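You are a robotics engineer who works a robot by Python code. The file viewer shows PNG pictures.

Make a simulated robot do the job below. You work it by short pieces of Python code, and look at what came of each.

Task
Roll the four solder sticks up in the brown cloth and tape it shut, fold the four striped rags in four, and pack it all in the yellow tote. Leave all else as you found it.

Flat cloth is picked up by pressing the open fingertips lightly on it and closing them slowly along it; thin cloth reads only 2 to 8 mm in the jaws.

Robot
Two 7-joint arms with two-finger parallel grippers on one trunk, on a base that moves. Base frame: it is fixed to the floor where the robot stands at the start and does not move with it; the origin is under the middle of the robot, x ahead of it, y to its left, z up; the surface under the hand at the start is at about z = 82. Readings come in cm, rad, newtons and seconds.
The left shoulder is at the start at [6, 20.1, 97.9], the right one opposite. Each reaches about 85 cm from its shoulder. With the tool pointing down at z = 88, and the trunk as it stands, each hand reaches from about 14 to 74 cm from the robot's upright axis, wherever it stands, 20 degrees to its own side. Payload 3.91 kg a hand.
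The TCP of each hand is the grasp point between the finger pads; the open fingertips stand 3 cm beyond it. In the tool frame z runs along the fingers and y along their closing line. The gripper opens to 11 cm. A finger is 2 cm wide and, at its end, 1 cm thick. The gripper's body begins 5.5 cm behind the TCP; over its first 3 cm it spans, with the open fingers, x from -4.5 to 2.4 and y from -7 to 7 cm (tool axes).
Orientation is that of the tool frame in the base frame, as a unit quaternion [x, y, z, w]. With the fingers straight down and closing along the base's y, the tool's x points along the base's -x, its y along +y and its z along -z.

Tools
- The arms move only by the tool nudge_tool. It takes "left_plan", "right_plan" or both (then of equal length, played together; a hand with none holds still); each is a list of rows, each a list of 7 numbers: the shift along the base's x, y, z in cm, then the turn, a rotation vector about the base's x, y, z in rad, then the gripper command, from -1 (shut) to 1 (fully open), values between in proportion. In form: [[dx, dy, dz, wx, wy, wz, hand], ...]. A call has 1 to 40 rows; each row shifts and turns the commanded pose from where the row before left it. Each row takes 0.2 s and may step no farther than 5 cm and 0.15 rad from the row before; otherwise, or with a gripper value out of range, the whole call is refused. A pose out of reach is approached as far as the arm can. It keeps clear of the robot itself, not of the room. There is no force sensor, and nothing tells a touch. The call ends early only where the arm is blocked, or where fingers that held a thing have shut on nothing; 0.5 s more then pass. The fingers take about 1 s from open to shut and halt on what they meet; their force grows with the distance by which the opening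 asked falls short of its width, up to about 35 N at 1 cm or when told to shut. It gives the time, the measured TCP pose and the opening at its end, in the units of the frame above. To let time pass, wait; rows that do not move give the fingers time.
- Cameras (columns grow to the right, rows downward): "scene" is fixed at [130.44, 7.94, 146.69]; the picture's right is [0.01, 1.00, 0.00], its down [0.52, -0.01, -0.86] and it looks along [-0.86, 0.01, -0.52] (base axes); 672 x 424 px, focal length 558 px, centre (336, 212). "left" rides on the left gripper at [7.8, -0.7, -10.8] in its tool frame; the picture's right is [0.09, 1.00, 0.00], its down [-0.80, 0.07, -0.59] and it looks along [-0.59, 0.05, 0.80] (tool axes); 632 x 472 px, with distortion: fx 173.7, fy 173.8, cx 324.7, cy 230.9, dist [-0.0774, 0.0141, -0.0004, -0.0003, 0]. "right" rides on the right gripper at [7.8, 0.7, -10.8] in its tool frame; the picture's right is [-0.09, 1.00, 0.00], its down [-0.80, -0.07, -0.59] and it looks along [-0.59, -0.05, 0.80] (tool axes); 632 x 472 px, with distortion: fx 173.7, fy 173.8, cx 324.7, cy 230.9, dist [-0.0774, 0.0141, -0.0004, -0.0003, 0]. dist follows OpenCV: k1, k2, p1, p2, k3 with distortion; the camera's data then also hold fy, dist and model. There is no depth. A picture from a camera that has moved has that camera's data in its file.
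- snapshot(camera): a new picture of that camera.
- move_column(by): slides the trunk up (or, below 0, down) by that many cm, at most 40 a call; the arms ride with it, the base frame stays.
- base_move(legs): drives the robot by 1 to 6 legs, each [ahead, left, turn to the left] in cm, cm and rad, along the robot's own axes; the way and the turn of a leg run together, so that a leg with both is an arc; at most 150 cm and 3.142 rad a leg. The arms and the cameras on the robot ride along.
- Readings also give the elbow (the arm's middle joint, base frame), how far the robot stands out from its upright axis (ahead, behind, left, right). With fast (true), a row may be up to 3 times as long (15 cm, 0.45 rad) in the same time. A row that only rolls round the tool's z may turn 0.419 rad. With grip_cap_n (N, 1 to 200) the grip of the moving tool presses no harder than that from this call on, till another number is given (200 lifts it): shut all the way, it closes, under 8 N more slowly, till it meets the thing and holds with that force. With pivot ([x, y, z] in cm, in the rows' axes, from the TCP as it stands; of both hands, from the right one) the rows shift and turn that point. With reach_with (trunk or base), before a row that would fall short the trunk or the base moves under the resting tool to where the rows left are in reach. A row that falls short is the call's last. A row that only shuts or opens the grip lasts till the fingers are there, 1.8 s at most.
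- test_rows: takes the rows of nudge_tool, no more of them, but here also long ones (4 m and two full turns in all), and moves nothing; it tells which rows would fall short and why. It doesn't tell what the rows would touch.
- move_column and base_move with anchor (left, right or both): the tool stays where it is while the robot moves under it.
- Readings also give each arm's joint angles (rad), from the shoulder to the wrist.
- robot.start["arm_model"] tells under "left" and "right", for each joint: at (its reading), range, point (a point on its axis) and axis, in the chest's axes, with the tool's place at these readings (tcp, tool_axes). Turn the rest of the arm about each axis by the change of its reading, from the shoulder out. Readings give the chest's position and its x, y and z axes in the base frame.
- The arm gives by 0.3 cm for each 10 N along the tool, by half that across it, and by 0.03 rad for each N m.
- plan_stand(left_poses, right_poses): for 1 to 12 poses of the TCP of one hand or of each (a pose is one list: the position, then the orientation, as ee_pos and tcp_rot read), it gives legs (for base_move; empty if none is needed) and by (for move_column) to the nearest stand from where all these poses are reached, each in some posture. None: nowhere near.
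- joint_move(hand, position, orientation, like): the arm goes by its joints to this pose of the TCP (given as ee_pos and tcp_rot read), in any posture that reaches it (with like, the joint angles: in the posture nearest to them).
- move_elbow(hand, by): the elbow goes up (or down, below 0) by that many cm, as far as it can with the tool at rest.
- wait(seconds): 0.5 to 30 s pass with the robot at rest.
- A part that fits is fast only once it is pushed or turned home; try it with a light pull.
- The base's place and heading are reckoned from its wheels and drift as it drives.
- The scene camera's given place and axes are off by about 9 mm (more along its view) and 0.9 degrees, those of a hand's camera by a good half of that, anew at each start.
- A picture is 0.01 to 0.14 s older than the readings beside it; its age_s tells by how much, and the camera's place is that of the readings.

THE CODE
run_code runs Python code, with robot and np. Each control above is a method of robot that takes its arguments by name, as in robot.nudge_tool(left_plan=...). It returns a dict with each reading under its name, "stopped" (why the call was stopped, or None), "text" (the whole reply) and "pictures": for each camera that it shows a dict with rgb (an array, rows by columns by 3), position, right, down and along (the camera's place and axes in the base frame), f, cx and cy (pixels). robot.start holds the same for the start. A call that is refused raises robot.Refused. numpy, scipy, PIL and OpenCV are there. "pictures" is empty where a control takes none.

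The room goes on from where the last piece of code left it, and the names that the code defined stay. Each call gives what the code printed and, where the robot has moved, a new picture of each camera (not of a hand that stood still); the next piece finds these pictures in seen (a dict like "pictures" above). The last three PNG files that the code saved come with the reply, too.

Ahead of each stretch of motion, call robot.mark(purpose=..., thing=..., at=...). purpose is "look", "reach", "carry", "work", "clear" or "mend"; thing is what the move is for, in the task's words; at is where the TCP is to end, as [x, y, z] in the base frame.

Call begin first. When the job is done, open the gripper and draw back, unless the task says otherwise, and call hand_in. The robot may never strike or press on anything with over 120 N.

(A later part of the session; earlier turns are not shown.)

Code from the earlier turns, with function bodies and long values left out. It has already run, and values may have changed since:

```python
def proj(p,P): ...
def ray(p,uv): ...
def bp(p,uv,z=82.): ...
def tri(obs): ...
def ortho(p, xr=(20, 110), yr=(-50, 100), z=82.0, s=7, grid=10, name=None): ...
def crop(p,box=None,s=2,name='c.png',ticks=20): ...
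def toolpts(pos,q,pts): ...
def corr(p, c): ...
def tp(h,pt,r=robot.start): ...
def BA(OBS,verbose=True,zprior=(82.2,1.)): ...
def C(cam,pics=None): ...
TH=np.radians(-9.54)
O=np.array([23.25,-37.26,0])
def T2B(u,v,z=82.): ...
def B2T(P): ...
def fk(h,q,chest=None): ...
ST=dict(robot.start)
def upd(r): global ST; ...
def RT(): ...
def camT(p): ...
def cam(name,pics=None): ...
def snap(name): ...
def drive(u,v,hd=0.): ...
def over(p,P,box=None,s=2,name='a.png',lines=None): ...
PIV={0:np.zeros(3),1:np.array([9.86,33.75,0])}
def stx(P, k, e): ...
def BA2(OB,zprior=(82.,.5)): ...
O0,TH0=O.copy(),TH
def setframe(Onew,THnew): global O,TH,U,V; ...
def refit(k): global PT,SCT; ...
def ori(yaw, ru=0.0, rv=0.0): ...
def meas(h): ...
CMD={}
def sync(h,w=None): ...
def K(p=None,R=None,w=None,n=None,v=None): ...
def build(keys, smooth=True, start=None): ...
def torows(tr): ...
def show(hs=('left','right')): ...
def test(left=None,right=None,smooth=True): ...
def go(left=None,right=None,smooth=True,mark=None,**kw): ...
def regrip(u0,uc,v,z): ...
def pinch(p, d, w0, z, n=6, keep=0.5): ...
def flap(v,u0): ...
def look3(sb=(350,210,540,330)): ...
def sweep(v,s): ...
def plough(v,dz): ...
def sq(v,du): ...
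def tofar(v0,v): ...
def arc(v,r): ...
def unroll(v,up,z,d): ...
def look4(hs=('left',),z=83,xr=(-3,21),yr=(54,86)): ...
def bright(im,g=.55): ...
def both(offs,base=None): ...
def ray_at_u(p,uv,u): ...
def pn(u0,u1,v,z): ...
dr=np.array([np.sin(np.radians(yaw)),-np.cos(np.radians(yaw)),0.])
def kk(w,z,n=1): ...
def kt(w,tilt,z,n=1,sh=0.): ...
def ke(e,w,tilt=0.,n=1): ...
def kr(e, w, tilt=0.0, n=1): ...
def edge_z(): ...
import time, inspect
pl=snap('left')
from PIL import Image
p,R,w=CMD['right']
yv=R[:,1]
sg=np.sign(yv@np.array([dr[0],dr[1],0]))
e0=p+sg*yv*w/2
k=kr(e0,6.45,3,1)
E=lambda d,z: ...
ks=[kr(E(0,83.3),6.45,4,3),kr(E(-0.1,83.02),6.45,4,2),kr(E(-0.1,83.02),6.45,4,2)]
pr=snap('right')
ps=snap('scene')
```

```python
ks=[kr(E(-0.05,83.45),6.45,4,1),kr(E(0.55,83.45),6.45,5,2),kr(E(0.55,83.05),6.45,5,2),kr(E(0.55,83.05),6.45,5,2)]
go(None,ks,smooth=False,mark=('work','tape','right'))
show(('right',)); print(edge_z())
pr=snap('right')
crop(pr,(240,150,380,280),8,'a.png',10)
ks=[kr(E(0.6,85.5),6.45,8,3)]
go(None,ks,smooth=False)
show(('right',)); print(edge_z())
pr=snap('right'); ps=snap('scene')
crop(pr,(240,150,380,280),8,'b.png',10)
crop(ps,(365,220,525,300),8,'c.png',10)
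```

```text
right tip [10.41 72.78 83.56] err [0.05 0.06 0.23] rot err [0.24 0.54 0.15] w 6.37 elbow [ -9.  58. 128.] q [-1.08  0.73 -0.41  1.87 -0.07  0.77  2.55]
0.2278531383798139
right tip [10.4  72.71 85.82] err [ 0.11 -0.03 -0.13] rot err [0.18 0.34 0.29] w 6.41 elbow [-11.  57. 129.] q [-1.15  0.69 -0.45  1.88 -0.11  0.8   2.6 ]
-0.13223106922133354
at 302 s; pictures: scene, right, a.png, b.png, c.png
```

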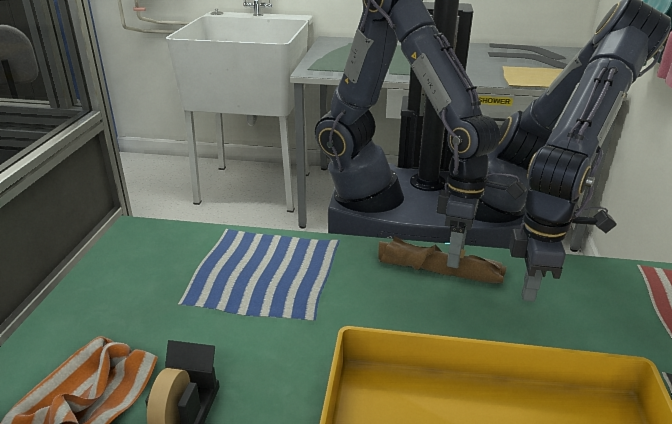

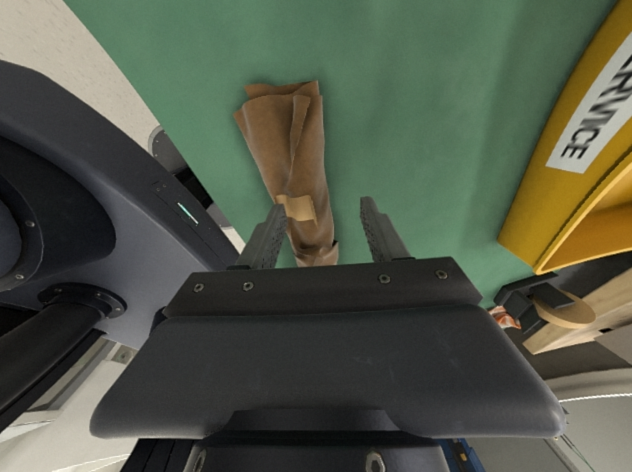

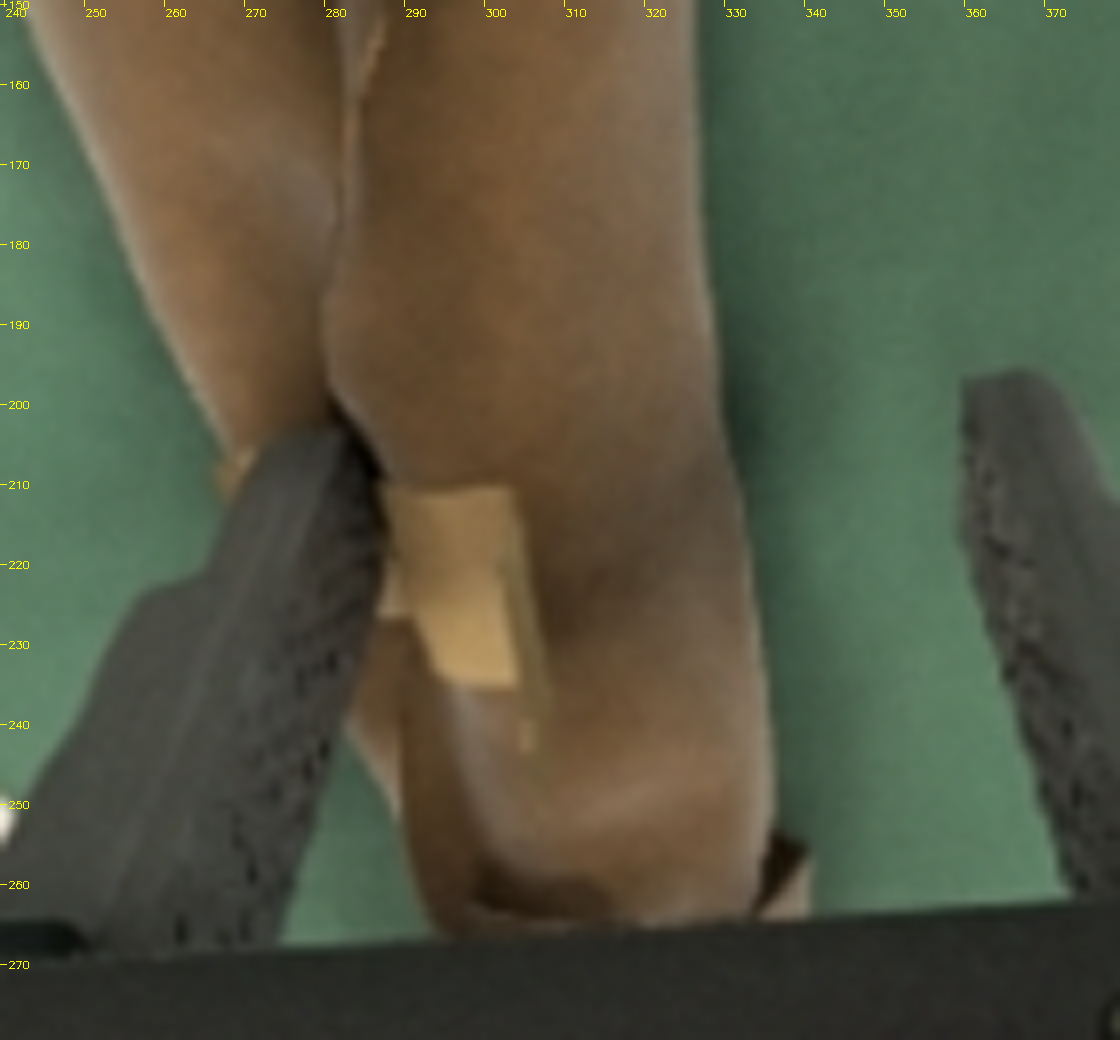

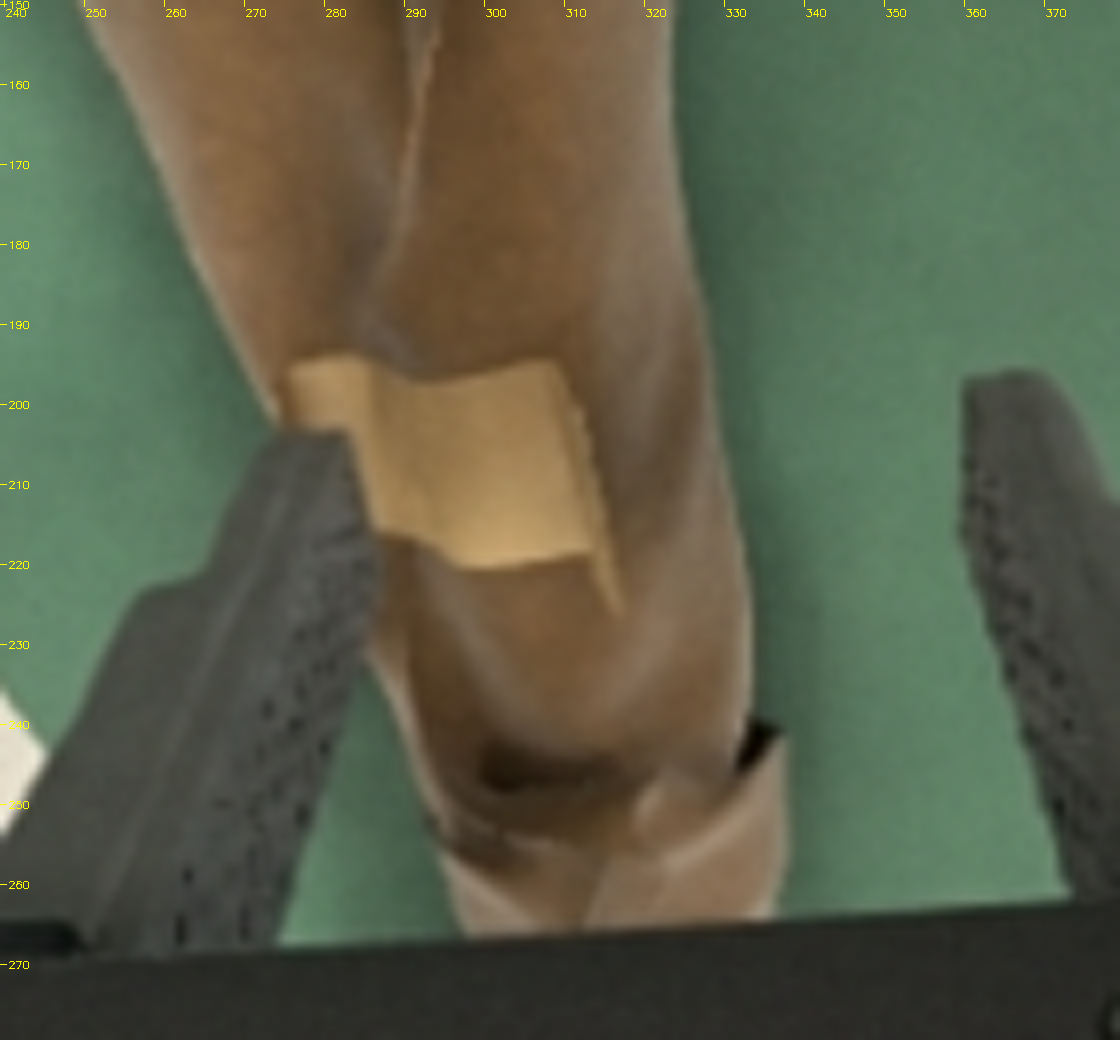

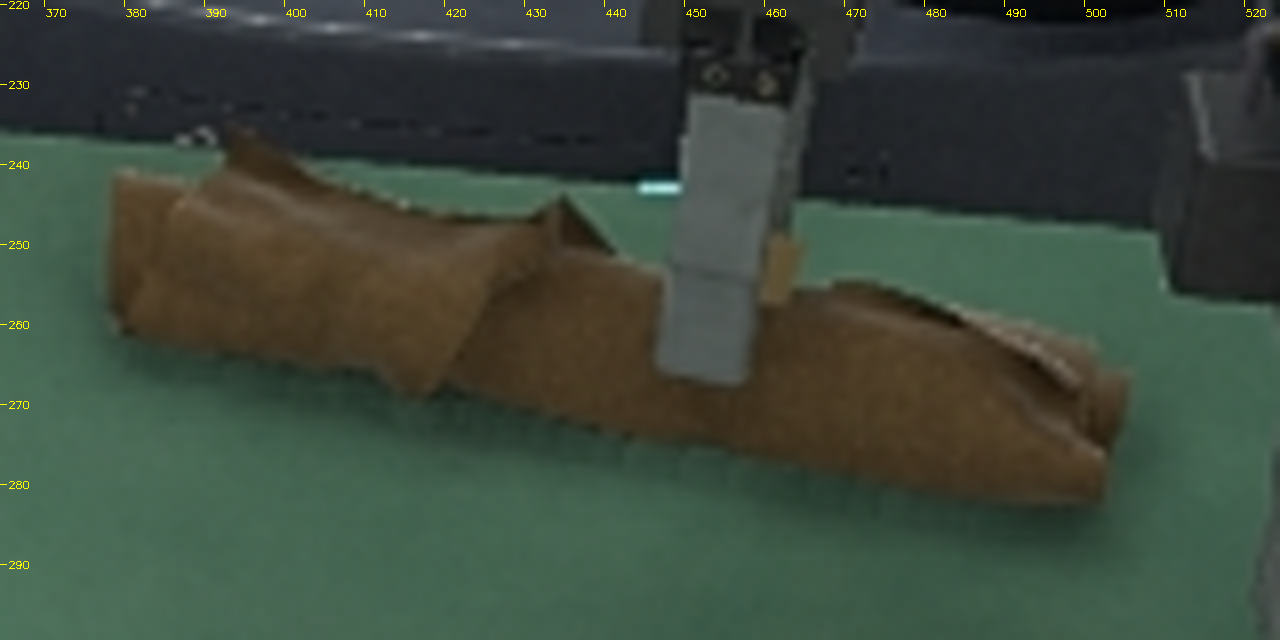

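```python
for uv in [(309,194.5),(313,218.5),(293,197),(296,220),(285,194),(287,216),(275.5,195.5),(312,201),(317.5,226)]:
    print(uv,[bp(pr,uv,z).round(2) for z in (83.3,85.0,86.5)])
print(e0)
```

```text
(309, 194.5) [array([ 9.57, 73.35, 83.3 ]), array([ 9.72, 74.08, 85.  ]), array([ 9.85, 74.73, 86.5 ])]
(313, 218.5) [array([ 9.09, 70.6 , 83.3 ]), array([ 9.29, 71.63, 85.  ]), array([ 9.46, 72.54, 86.5 ])]
(293, 197) [array([ 8.02, 73.62, 83.3 ]), array([ 8.33, 74.33, 85.  ]), array([ 8.61, 74.95, 86.5 ])]
(296, 220) [array([ 7.33, 71.07, 83.3 ]), array([ 7.72, 72.04, 85.  ]), array([ 8.06, 72.91, 86.5 ])]
(285, 194) [array([ 7.42, 74.17, 83.3 ]), array([ 7.79, 74.82, 85.  ]), array([ 8.13, 75.39, 86.5 ])]
(287, 216) [array([ 6.64, 71.85, 83.3 ]), array([ 7.1 , 72.74, 85.  ]), array([ 7.51, 73.53, 86.5 ])]
(275.5, 195.5) [array([ 6.51, 74.33, 83.3 ]), array([ 6.98, 74.96, 85.  ]), array([ 7.4 , 75.52, 86.5 ])]
(312, 201) [array([ 9.63, 72.59, 83.3 ]), array([ 9.77, 73.4 , 85.  ]), array([ 9.9 , 74.12, 86.5 ])]
(317.5, 226) [array([ 9.25, 69.51, 83.3 ]), array([ 9.43, 70.65, 85.  ]), array([ 9.59, 71.66, 86.5 ])]
[ 7.75 73.23 83.28]
at 302 s; pictures: none, as the robot has not moved
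```

```python
ks=[kr(E(-1.0,85.35),6.45,4,2),kr(E(-2.8,85.25),6.45,0,3),kr(E(-2.8,84.75),6.45,0,2),kr(E(-2.8,84.75),6.45,0,2)]
go(None,ks,smooth=False,mark=('work','tape','right'))
show(('right',)); print(edge_z())
pr=snap('right'); ps=snap('scene')
crop(pr,(220,150,360,280),8,'b.png',10)
crop(ps,(365,220,525,300),8,'c.png',10)
```

```text
right tip [13.73 72.11 84.91] err [0.07 0.03 0.16] rot err [0.01 0.65 0.24] w 6.39 elbow [ -6.  57. 128.] q [-0.95  0.75 -0.38  1.72 -0.02  0.93  2.41]
0.16019185399909475
at 304 s; pictures: scene, right, b.png, c.png
```

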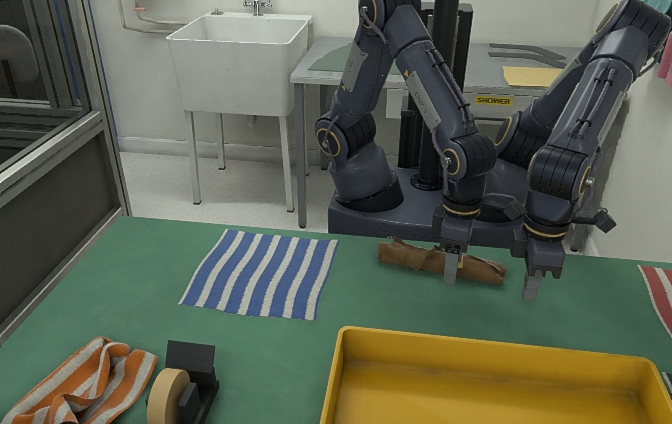

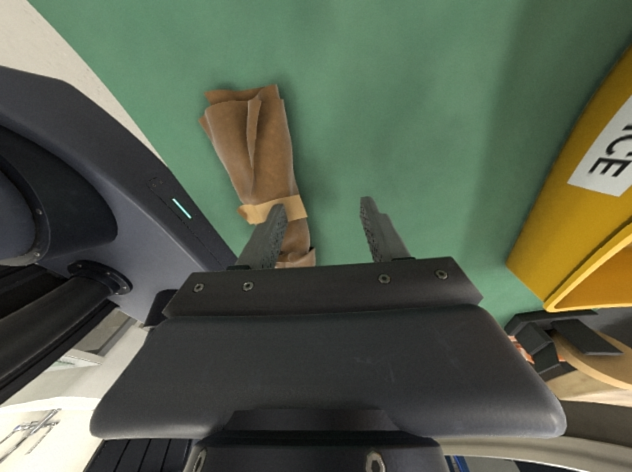

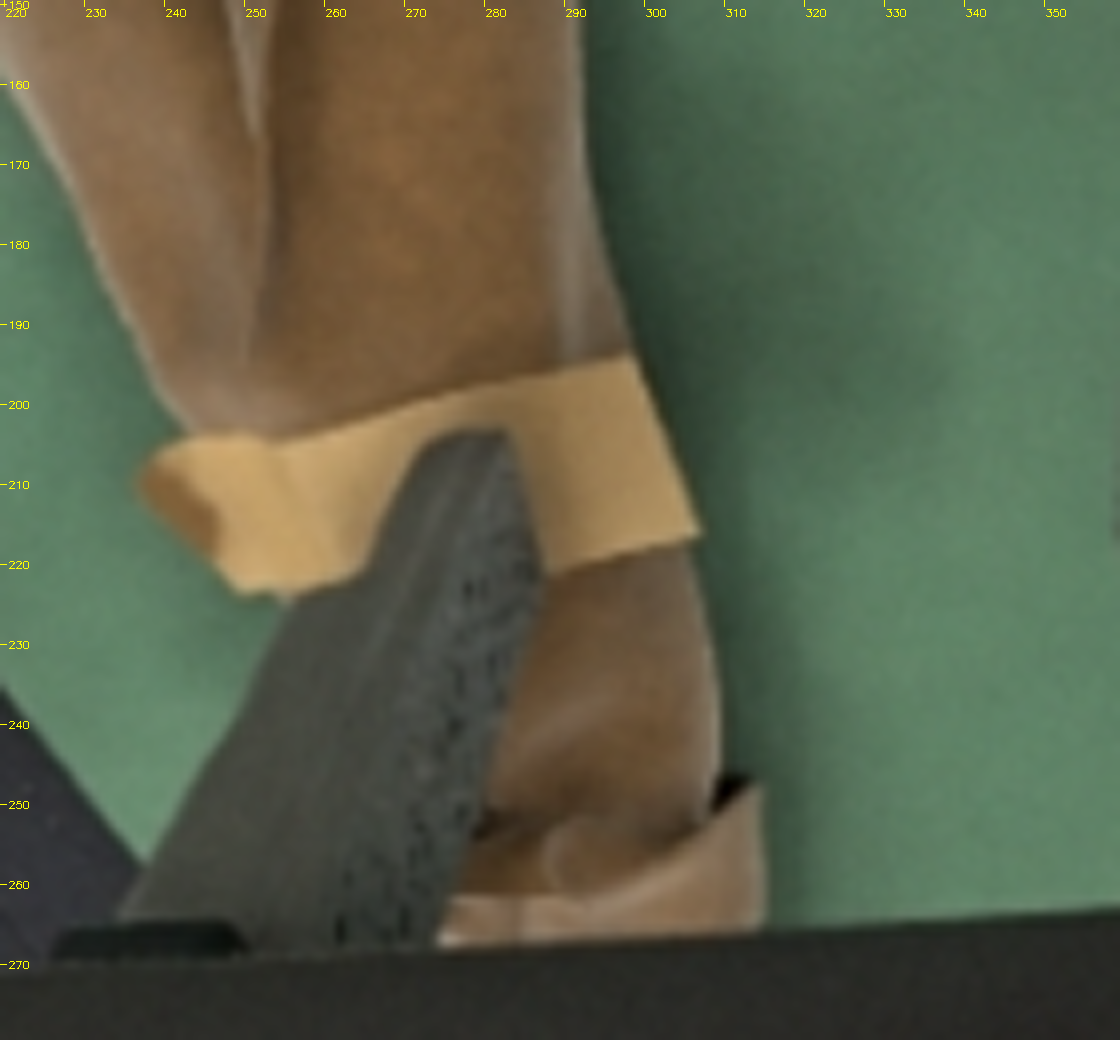

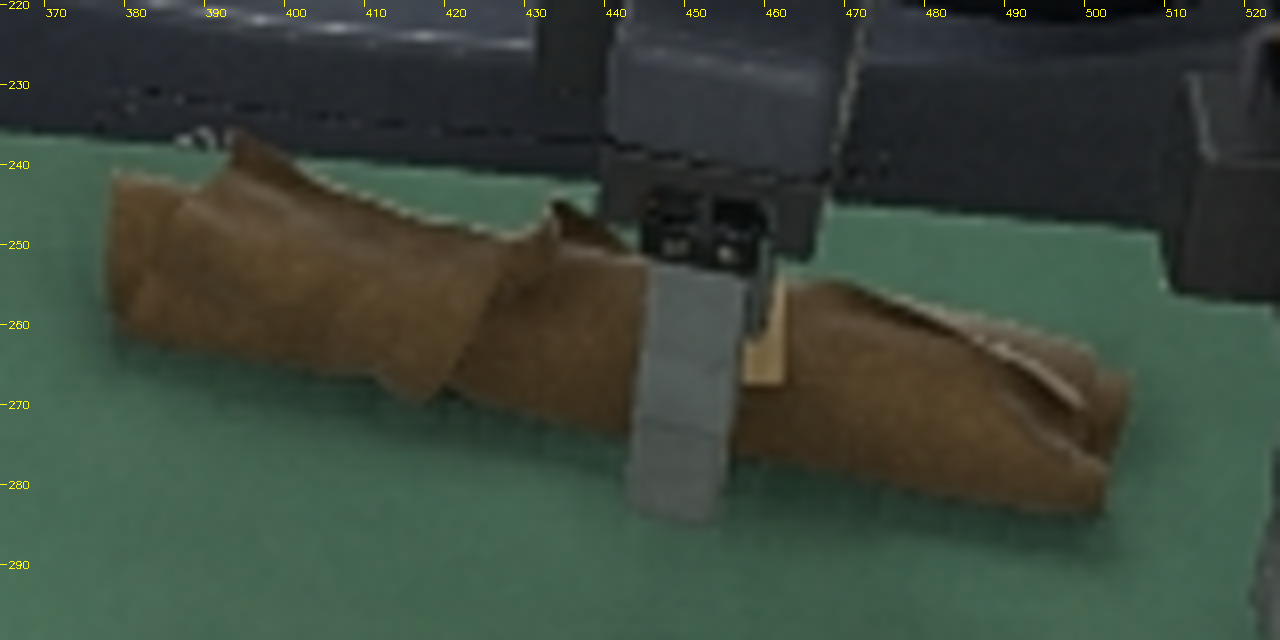

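```python
print(tri([(pr,(298.5,193.7)),(ps,(462.3,267.3))]))
for uv in [(298.5,193.7),(307,216),(290,195),(298,194),(305,218),(254,205),(262,222),(237,209),(249,223),(244,204),(250,195)]:
    print(uv,[bp(pr,uv,z).round(2) for z in (83.0,84.0,85.0)])
for uv in [(457,276),(462,277)]: print(bp(ps,uv,82.3))
```

```text
(array([12.27, 74.08, 84.92]), [array([-0. ,  0.3]), array([0.1, 0.1])])
(298.5, 193.7) [array([11.73, 73.36, 83.  ]), array([12.02, 73.75, 84.  ]), array([12.31, 74.14, 85.  ])]
(307, 216) [array([11.69, 70.8 , 83.  ]), array([11.98, 71.35, 84.  ]), array([12.28, 71.91, 85.  ])]
(290, 195) [array([10.89, 73.46, 83.  ]), array([11.24, 73.84, 84.  ]), array([11.59, 74.22, 85.  ])]
(298, 194) [array([11.67, 73.35, 83.  ]), array([11.97, 73.74, 84.  ]), array([12.26, 74.12, 85.  ])]
(305, 218) [array([11.41, 70.62, 83.  ]), array([11.72, 71.19, 84.  ]), array([12.04, 71.76, 85.  ])]
(254, 205) [array([ 6.96, 73.45, 83.  ]), array([ 7.57, 73.84, 84.  ]), array([ 8.17, 74.22, 85.  ])]
(262, 222) [array([ 6.78, 71.38, 83.  ]), array([ 7.4, 71.9, 84. ]), array([ 8.01, 72.42, 85.  ])]
(237, 209) [array([ 5.  , 73.54, 83.  ]), array([ 5.73, 73.92, 84.  ]), array([ 6.47, 74.29, 85.  ])]
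(249, 223) [array([ 5.33, 71.65, 83.  ]), array([ 6.04, 72.15, 84.  ]), array([ 6.75, 72.65, 85.  ])]
(244, 204) [array([ 6.03, 73.84, 83.  ]), array([ 6.69, 74.2 , 84.  ]), array([ 7.36, 74.56, 85.  ])]
(250, 195) [array([ 7.13, 74.54, 83.  ]), array([ 7.72, 74.85, 84.  ]), array([ 8.31, 75.17, 85.  ])]
[11.58 73.43 82.3 ]
[11.75 74.36 82.3 ]
at 304 s; pictures: none, as the robot has not moved
```

```python
ks=[kr(E(-2.8,85.05),6.45,0,1),kr(E(-3.8,85.05),6.45,-6,2),kr(E(-3.8,84.62),6.45,-6,2),kr(E(-3.8,84.62),6.45,-6,1)]
go(None,ks,smooth=False,mark=('work','tape','right'))
show(('right',)); print(edge_z())
pr=snap('right'); ps=snap('scene')
crop(pr,(200,150,340,280),8,'a.png',10)
crop(ps,(365,220,525,300),8,'c.png',10)
```

```text
right tip [14.7  71.88 84.19] err [ 0.07 -0.01 -0.1 ] rot err [ 0.01 -0.15  0.37] w 6.41 elbow [ -3.  57. 126.] q [-0.85  0.8  -0.34  1.64  0.03  1.    2.33]
-0.09726661244924628
at 305 s; pictures: scene, right, a.png, c.png
```

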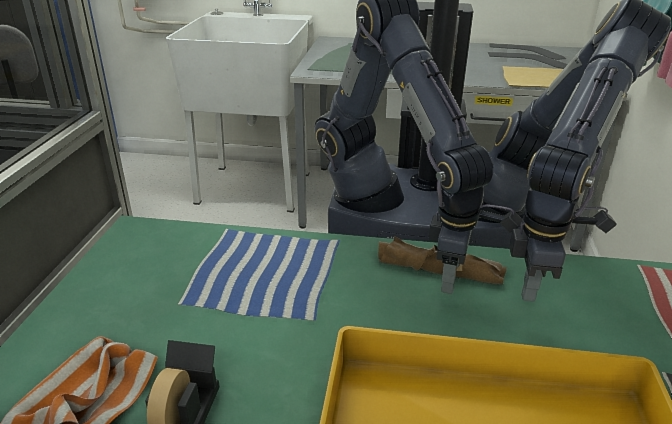

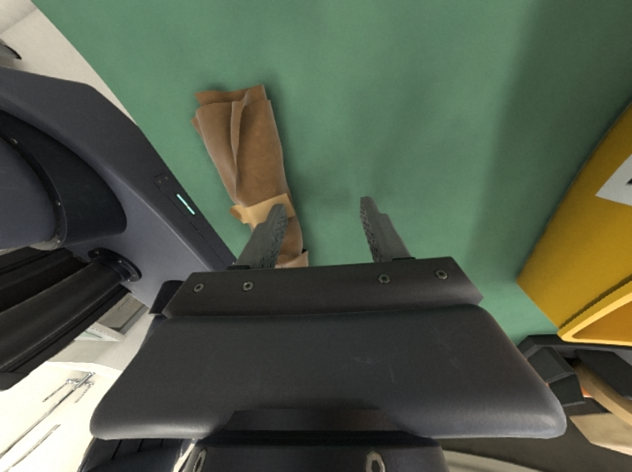

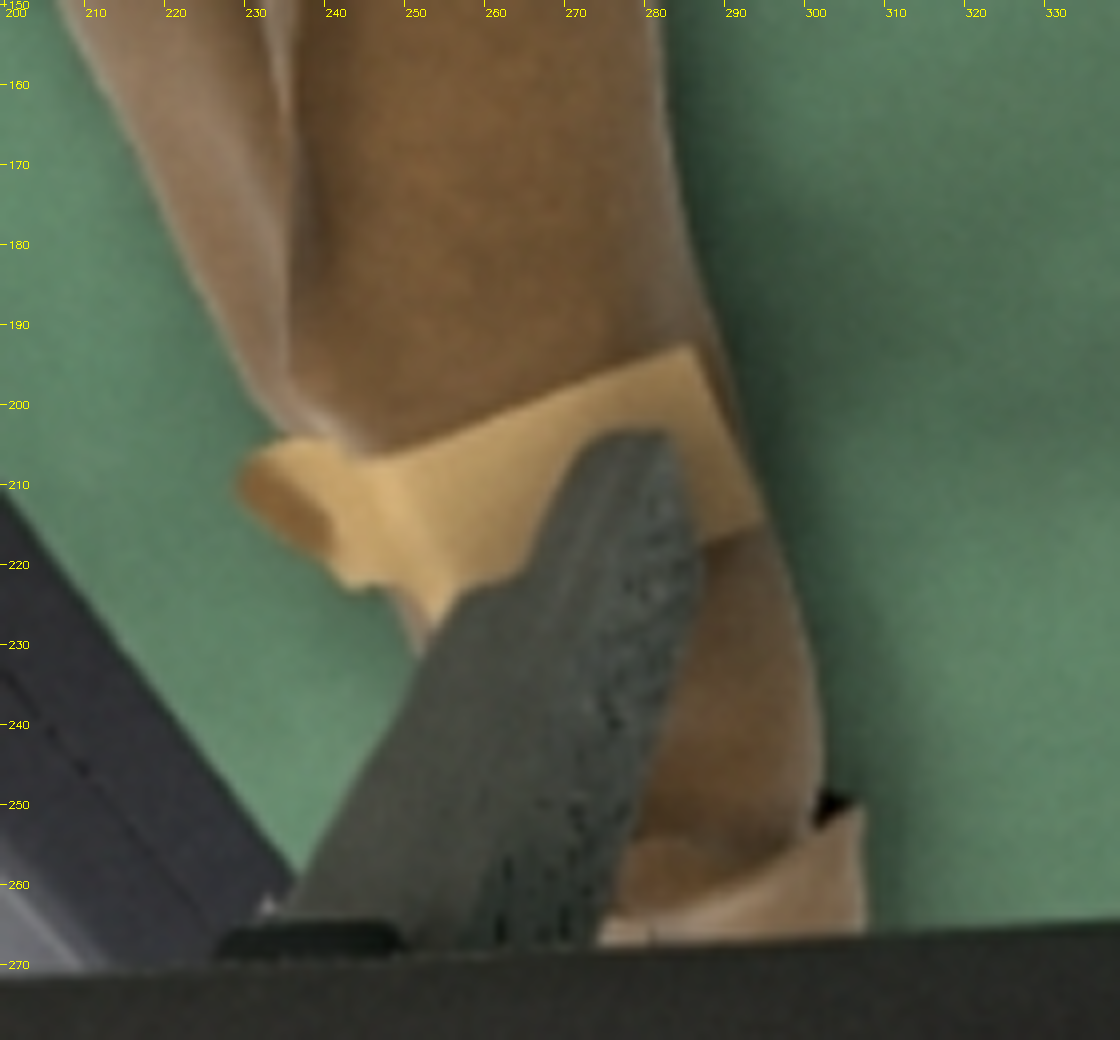

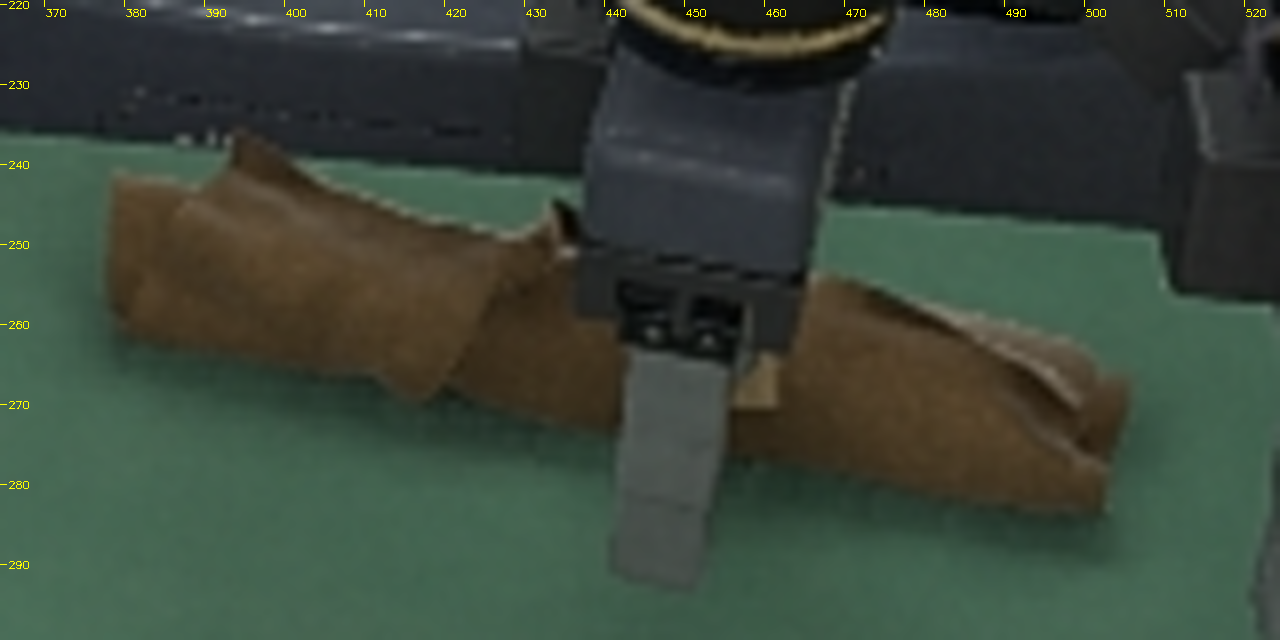

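```python
ks=[kr(E(-4.05,84.05),6.45,-8,2),kr(E(-4.05,84.05),6.45,-8,1)]
go(None,ks,smooth=False,mark=('work','tape','right'))
show(('right',)); print(edge_z())
pr=snap('right'); ps=snap('scene')
crop(pr,(200,150,340,280),8,'a.png',10)
crop(ps,(365,220,525,300),8,'c.png',10)
```

```text
right tip [14.91 72.03 83.7 ] err [0.05 0.18 0.1 ] rot err [ 0.57 -1.08  0.8 ] w 6.41 elbow [ -3.  57. 126.] q [-0.83  0.81 -0.33  1.63  0.04  1.    2.31]
0.10173344133112039
at 306 s; pictures: scene, right, a.png, c.png
```

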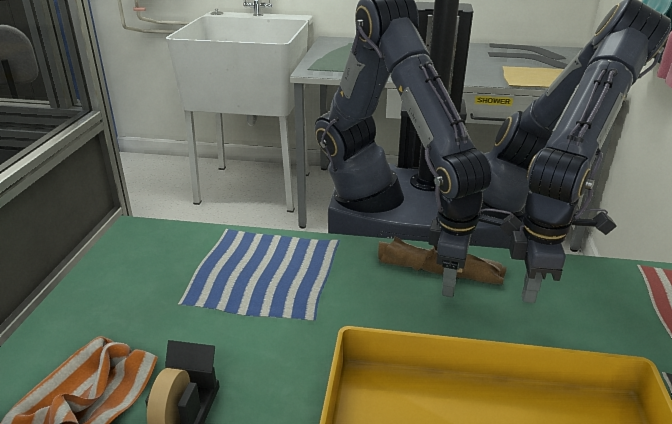

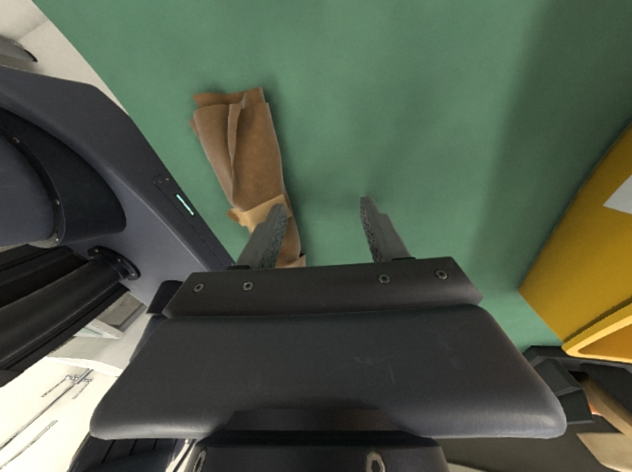

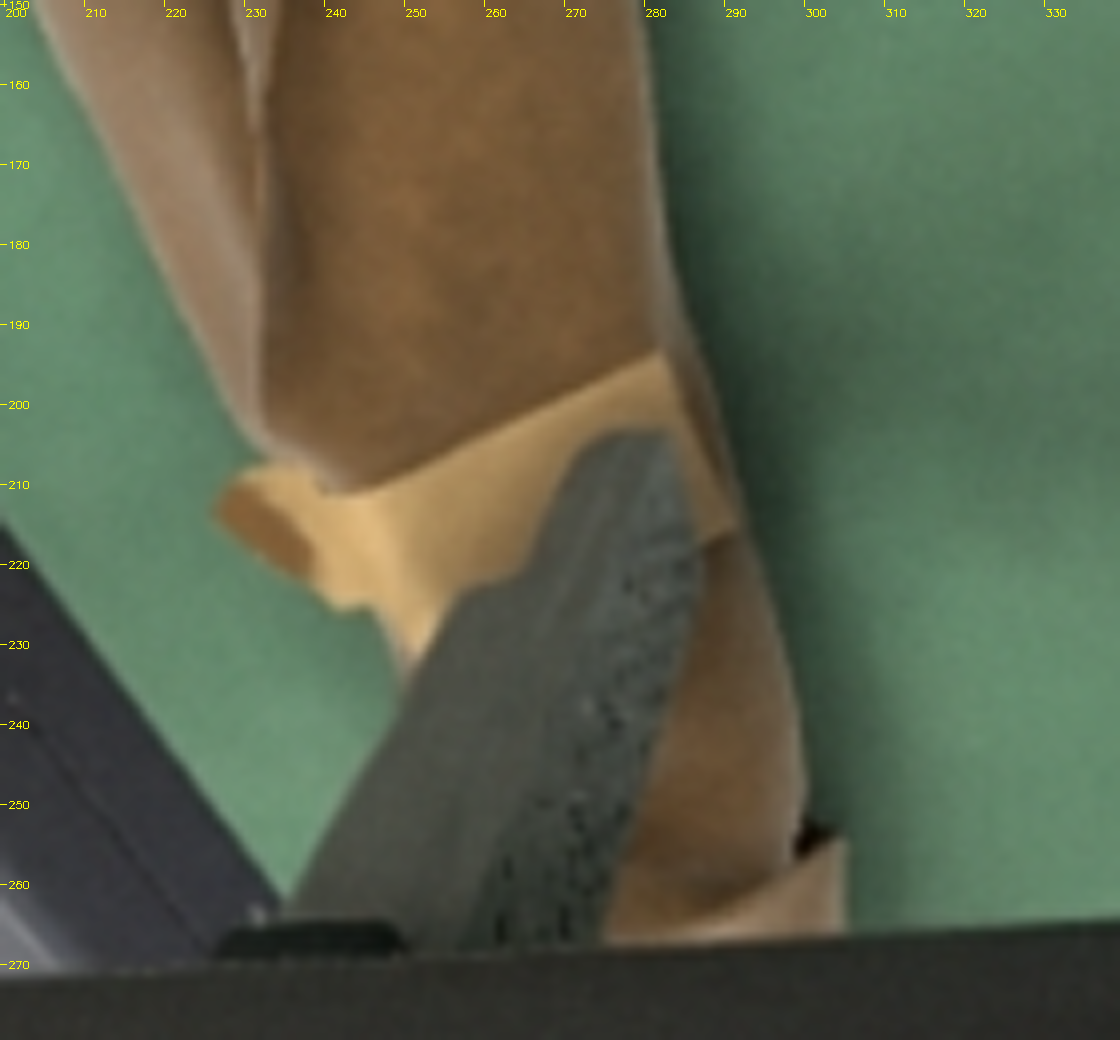

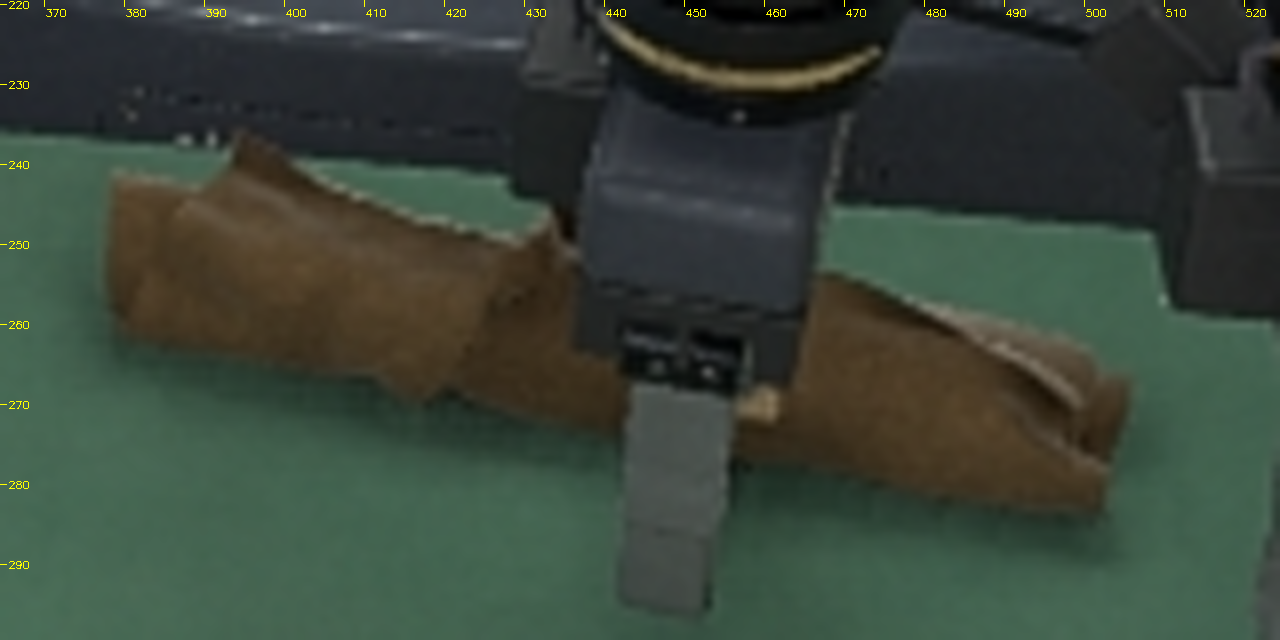

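```python
ks=[kr(E(-4.1,85.6),6.45,-5,2),K([10.0,70.5,89.0],ori(-101),6.45,3)]
go(None,ks,smooth=True,mark=('clear','tape','right'))
show(('right',))
pr=snap('right'); ps=snap('scene')
c=proj(pr,np.array([9,73,84.5])); print(c)
crop(pr,(int(c[0])-60,int(c[1])-80,int(c[0])+60,int(c[1])+70),7,'a.png',10)
crop(ps,(365,220,525,300),8,'c.png',10)
```

```text
right tip [10.07 70.5  88.91] err [ 0.07 -0.   -0.09] rot err [0.25 0.24 0.15] w 6.41 elbow [-10.  53. 130.] q [-1.04  0.59 -0.41  1.83 -0.05  0.98  2.47]
[305.69 170.37]
at 308 s; pictures: scene, right, a.png, c.png
```

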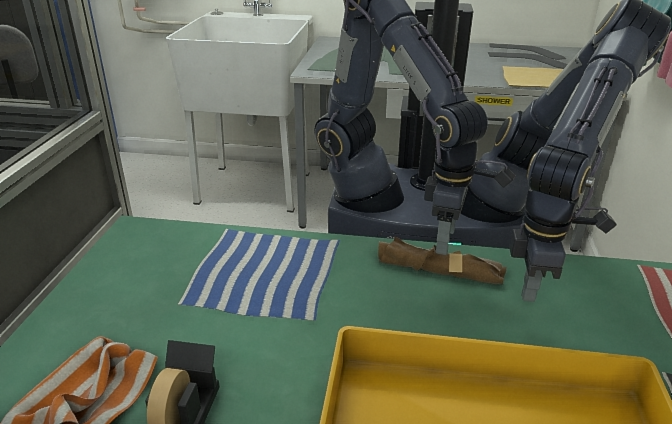

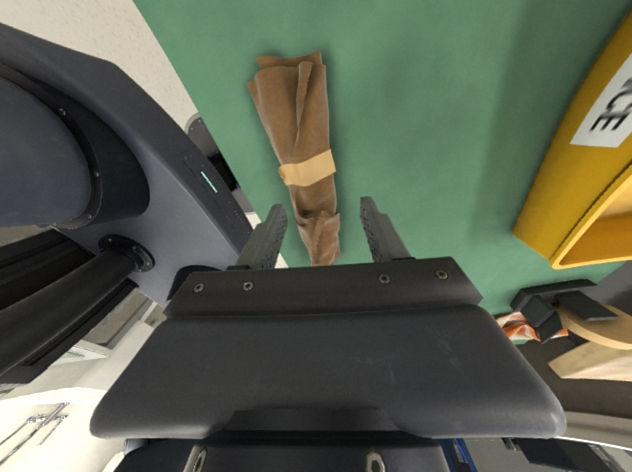

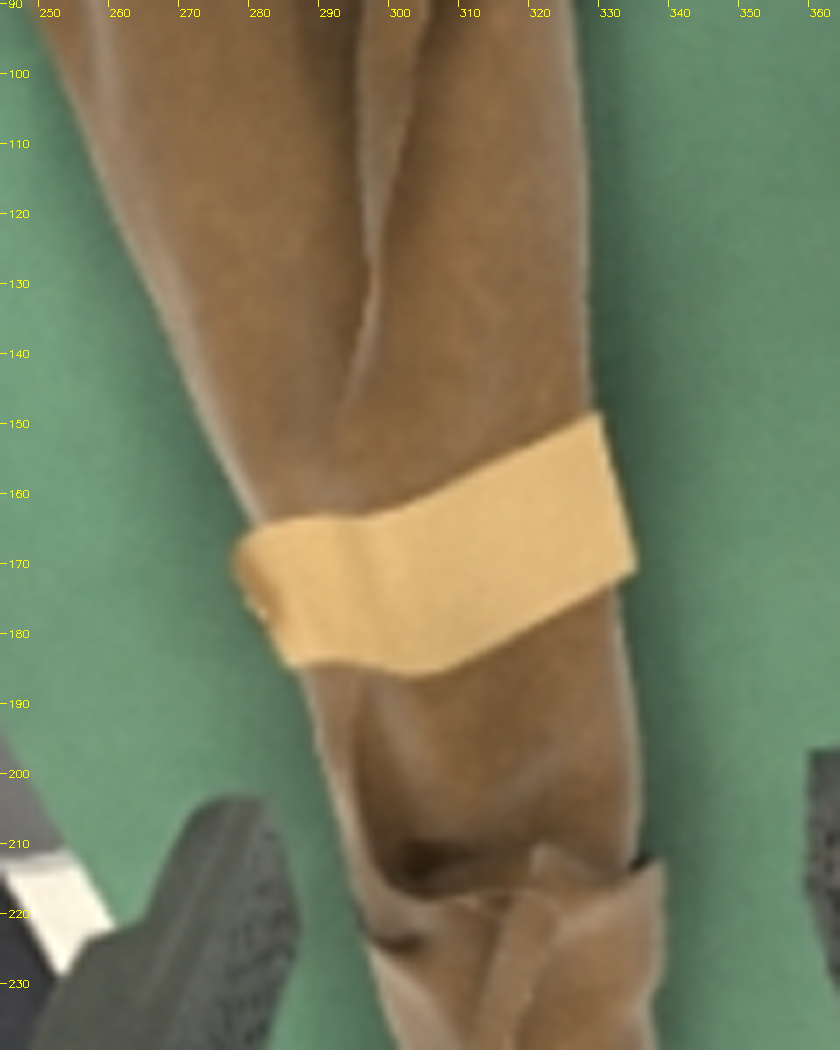

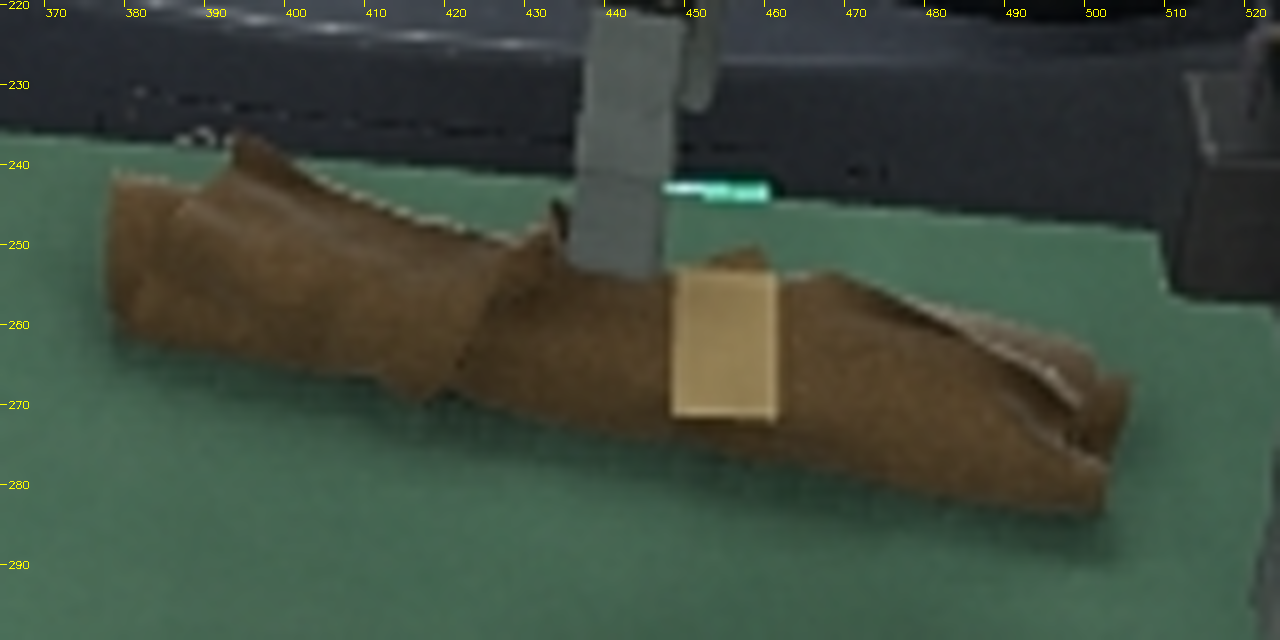

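```python
crop(pr,(280,195,360,275),12,'a.png',10)
im=bright(ps,(370,225,460,285),12,'b.png') if False else None
a=ps['rgb'][225:285,370:460].astype(float); a=np.clip((a-20)*2.2,0,255).astype(np.uint8)
Image.fromarray(a).resize((90*12,60*12),Image.BICUBIC).save('b.png')
ortho(ps,(0,18),(52,88),83.5,30,2,'c.png')
```

```text
at 308 s; pictures: a.png, b.png, c.png
```

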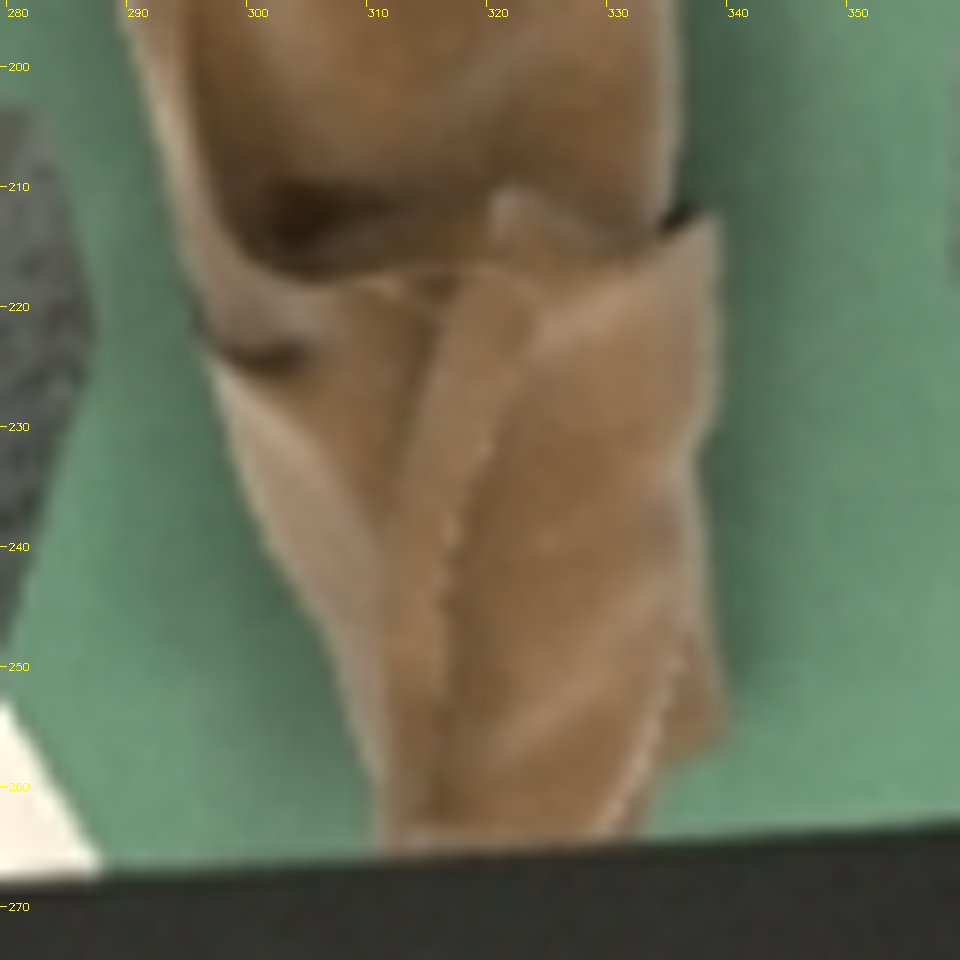

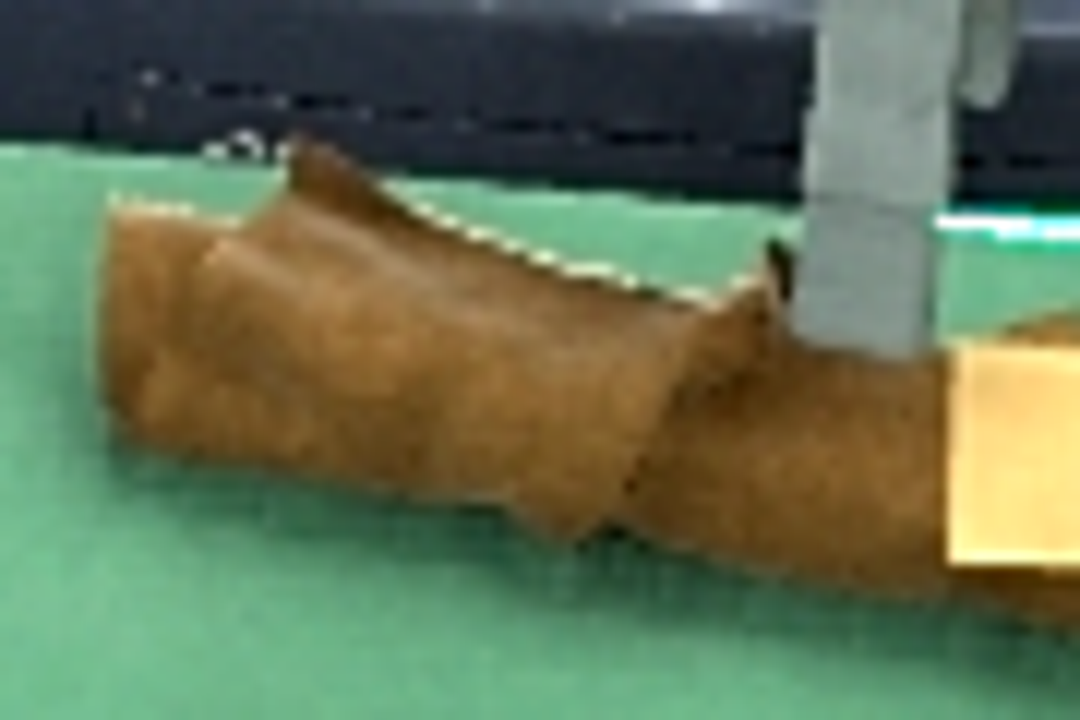

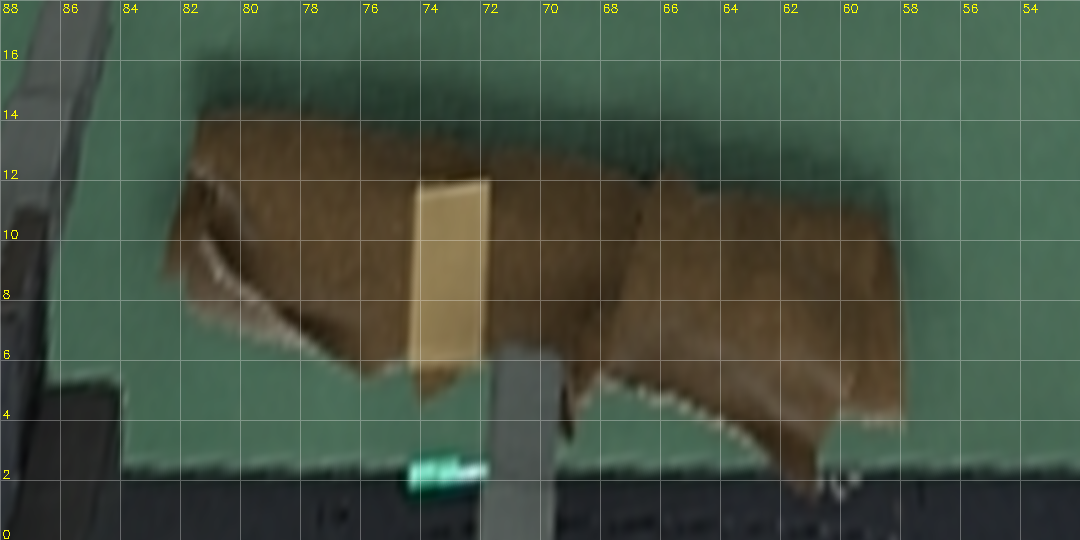

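```python
for h in ('left','right'):
    print(h,[np.round(j['range'],2).tolist() for j in robot.start['arm_model'][h]['joints']] if 'joints' in robot.start['arm_model'][h] else robot.start['arm_model'][h])
print(ST['robot x, y, heading'],ST['stands out'],ST['chest position'],ST['trunk travel left (down, up)'])
print(O,TH,O0,TH0,PIV)
ortho(ps,(-2,60),(-2,56),82.1,16,5,'a.png')
crop(ps,(0,320,230,424),6,'b.png',10)
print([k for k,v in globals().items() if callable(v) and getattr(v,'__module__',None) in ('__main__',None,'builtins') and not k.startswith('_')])
```

```text
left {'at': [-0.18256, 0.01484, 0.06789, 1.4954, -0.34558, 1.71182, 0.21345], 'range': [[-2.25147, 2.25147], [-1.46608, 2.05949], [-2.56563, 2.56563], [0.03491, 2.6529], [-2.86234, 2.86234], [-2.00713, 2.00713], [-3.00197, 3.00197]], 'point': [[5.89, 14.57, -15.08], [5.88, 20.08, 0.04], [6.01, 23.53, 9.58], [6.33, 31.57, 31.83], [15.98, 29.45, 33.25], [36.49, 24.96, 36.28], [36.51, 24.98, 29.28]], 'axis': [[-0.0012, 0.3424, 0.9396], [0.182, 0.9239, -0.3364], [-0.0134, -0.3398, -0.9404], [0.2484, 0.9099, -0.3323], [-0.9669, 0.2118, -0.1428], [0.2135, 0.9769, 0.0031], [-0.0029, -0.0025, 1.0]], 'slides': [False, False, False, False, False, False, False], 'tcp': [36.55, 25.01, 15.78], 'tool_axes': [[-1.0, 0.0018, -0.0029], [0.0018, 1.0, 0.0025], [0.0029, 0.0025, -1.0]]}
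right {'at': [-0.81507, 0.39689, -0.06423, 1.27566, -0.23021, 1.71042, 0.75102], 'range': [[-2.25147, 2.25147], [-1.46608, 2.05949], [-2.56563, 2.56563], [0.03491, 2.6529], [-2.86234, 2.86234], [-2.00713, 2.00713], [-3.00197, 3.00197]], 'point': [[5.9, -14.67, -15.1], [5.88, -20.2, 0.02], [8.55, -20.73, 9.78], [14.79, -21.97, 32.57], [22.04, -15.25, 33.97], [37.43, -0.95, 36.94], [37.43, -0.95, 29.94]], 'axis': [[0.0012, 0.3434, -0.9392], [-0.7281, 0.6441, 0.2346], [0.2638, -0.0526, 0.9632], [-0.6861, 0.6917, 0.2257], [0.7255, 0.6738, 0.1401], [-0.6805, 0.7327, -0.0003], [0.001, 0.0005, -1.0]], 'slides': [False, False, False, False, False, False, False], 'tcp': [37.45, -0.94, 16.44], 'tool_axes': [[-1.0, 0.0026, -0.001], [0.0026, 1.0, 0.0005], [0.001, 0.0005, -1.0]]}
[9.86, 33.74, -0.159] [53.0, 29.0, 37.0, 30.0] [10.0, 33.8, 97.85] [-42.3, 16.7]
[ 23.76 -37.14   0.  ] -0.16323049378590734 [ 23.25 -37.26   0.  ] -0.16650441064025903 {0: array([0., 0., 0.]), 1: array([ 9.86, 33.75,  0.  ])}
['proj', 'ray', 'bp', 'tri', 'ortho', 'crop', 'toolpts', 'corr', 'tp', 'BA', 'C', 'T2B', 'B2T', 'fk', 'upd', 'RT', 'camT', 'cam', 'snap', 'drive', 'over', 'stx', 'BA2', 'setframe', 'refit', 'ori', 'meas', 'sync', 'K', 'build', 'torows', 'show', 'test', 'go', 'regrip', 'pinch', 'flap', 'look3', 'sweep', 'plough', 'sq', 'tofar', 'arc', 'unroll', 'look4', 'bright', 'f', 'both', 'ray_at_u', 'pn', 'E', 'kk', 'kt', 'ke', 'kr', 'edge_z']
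at 308 s; pictures: a.png, b.png
```

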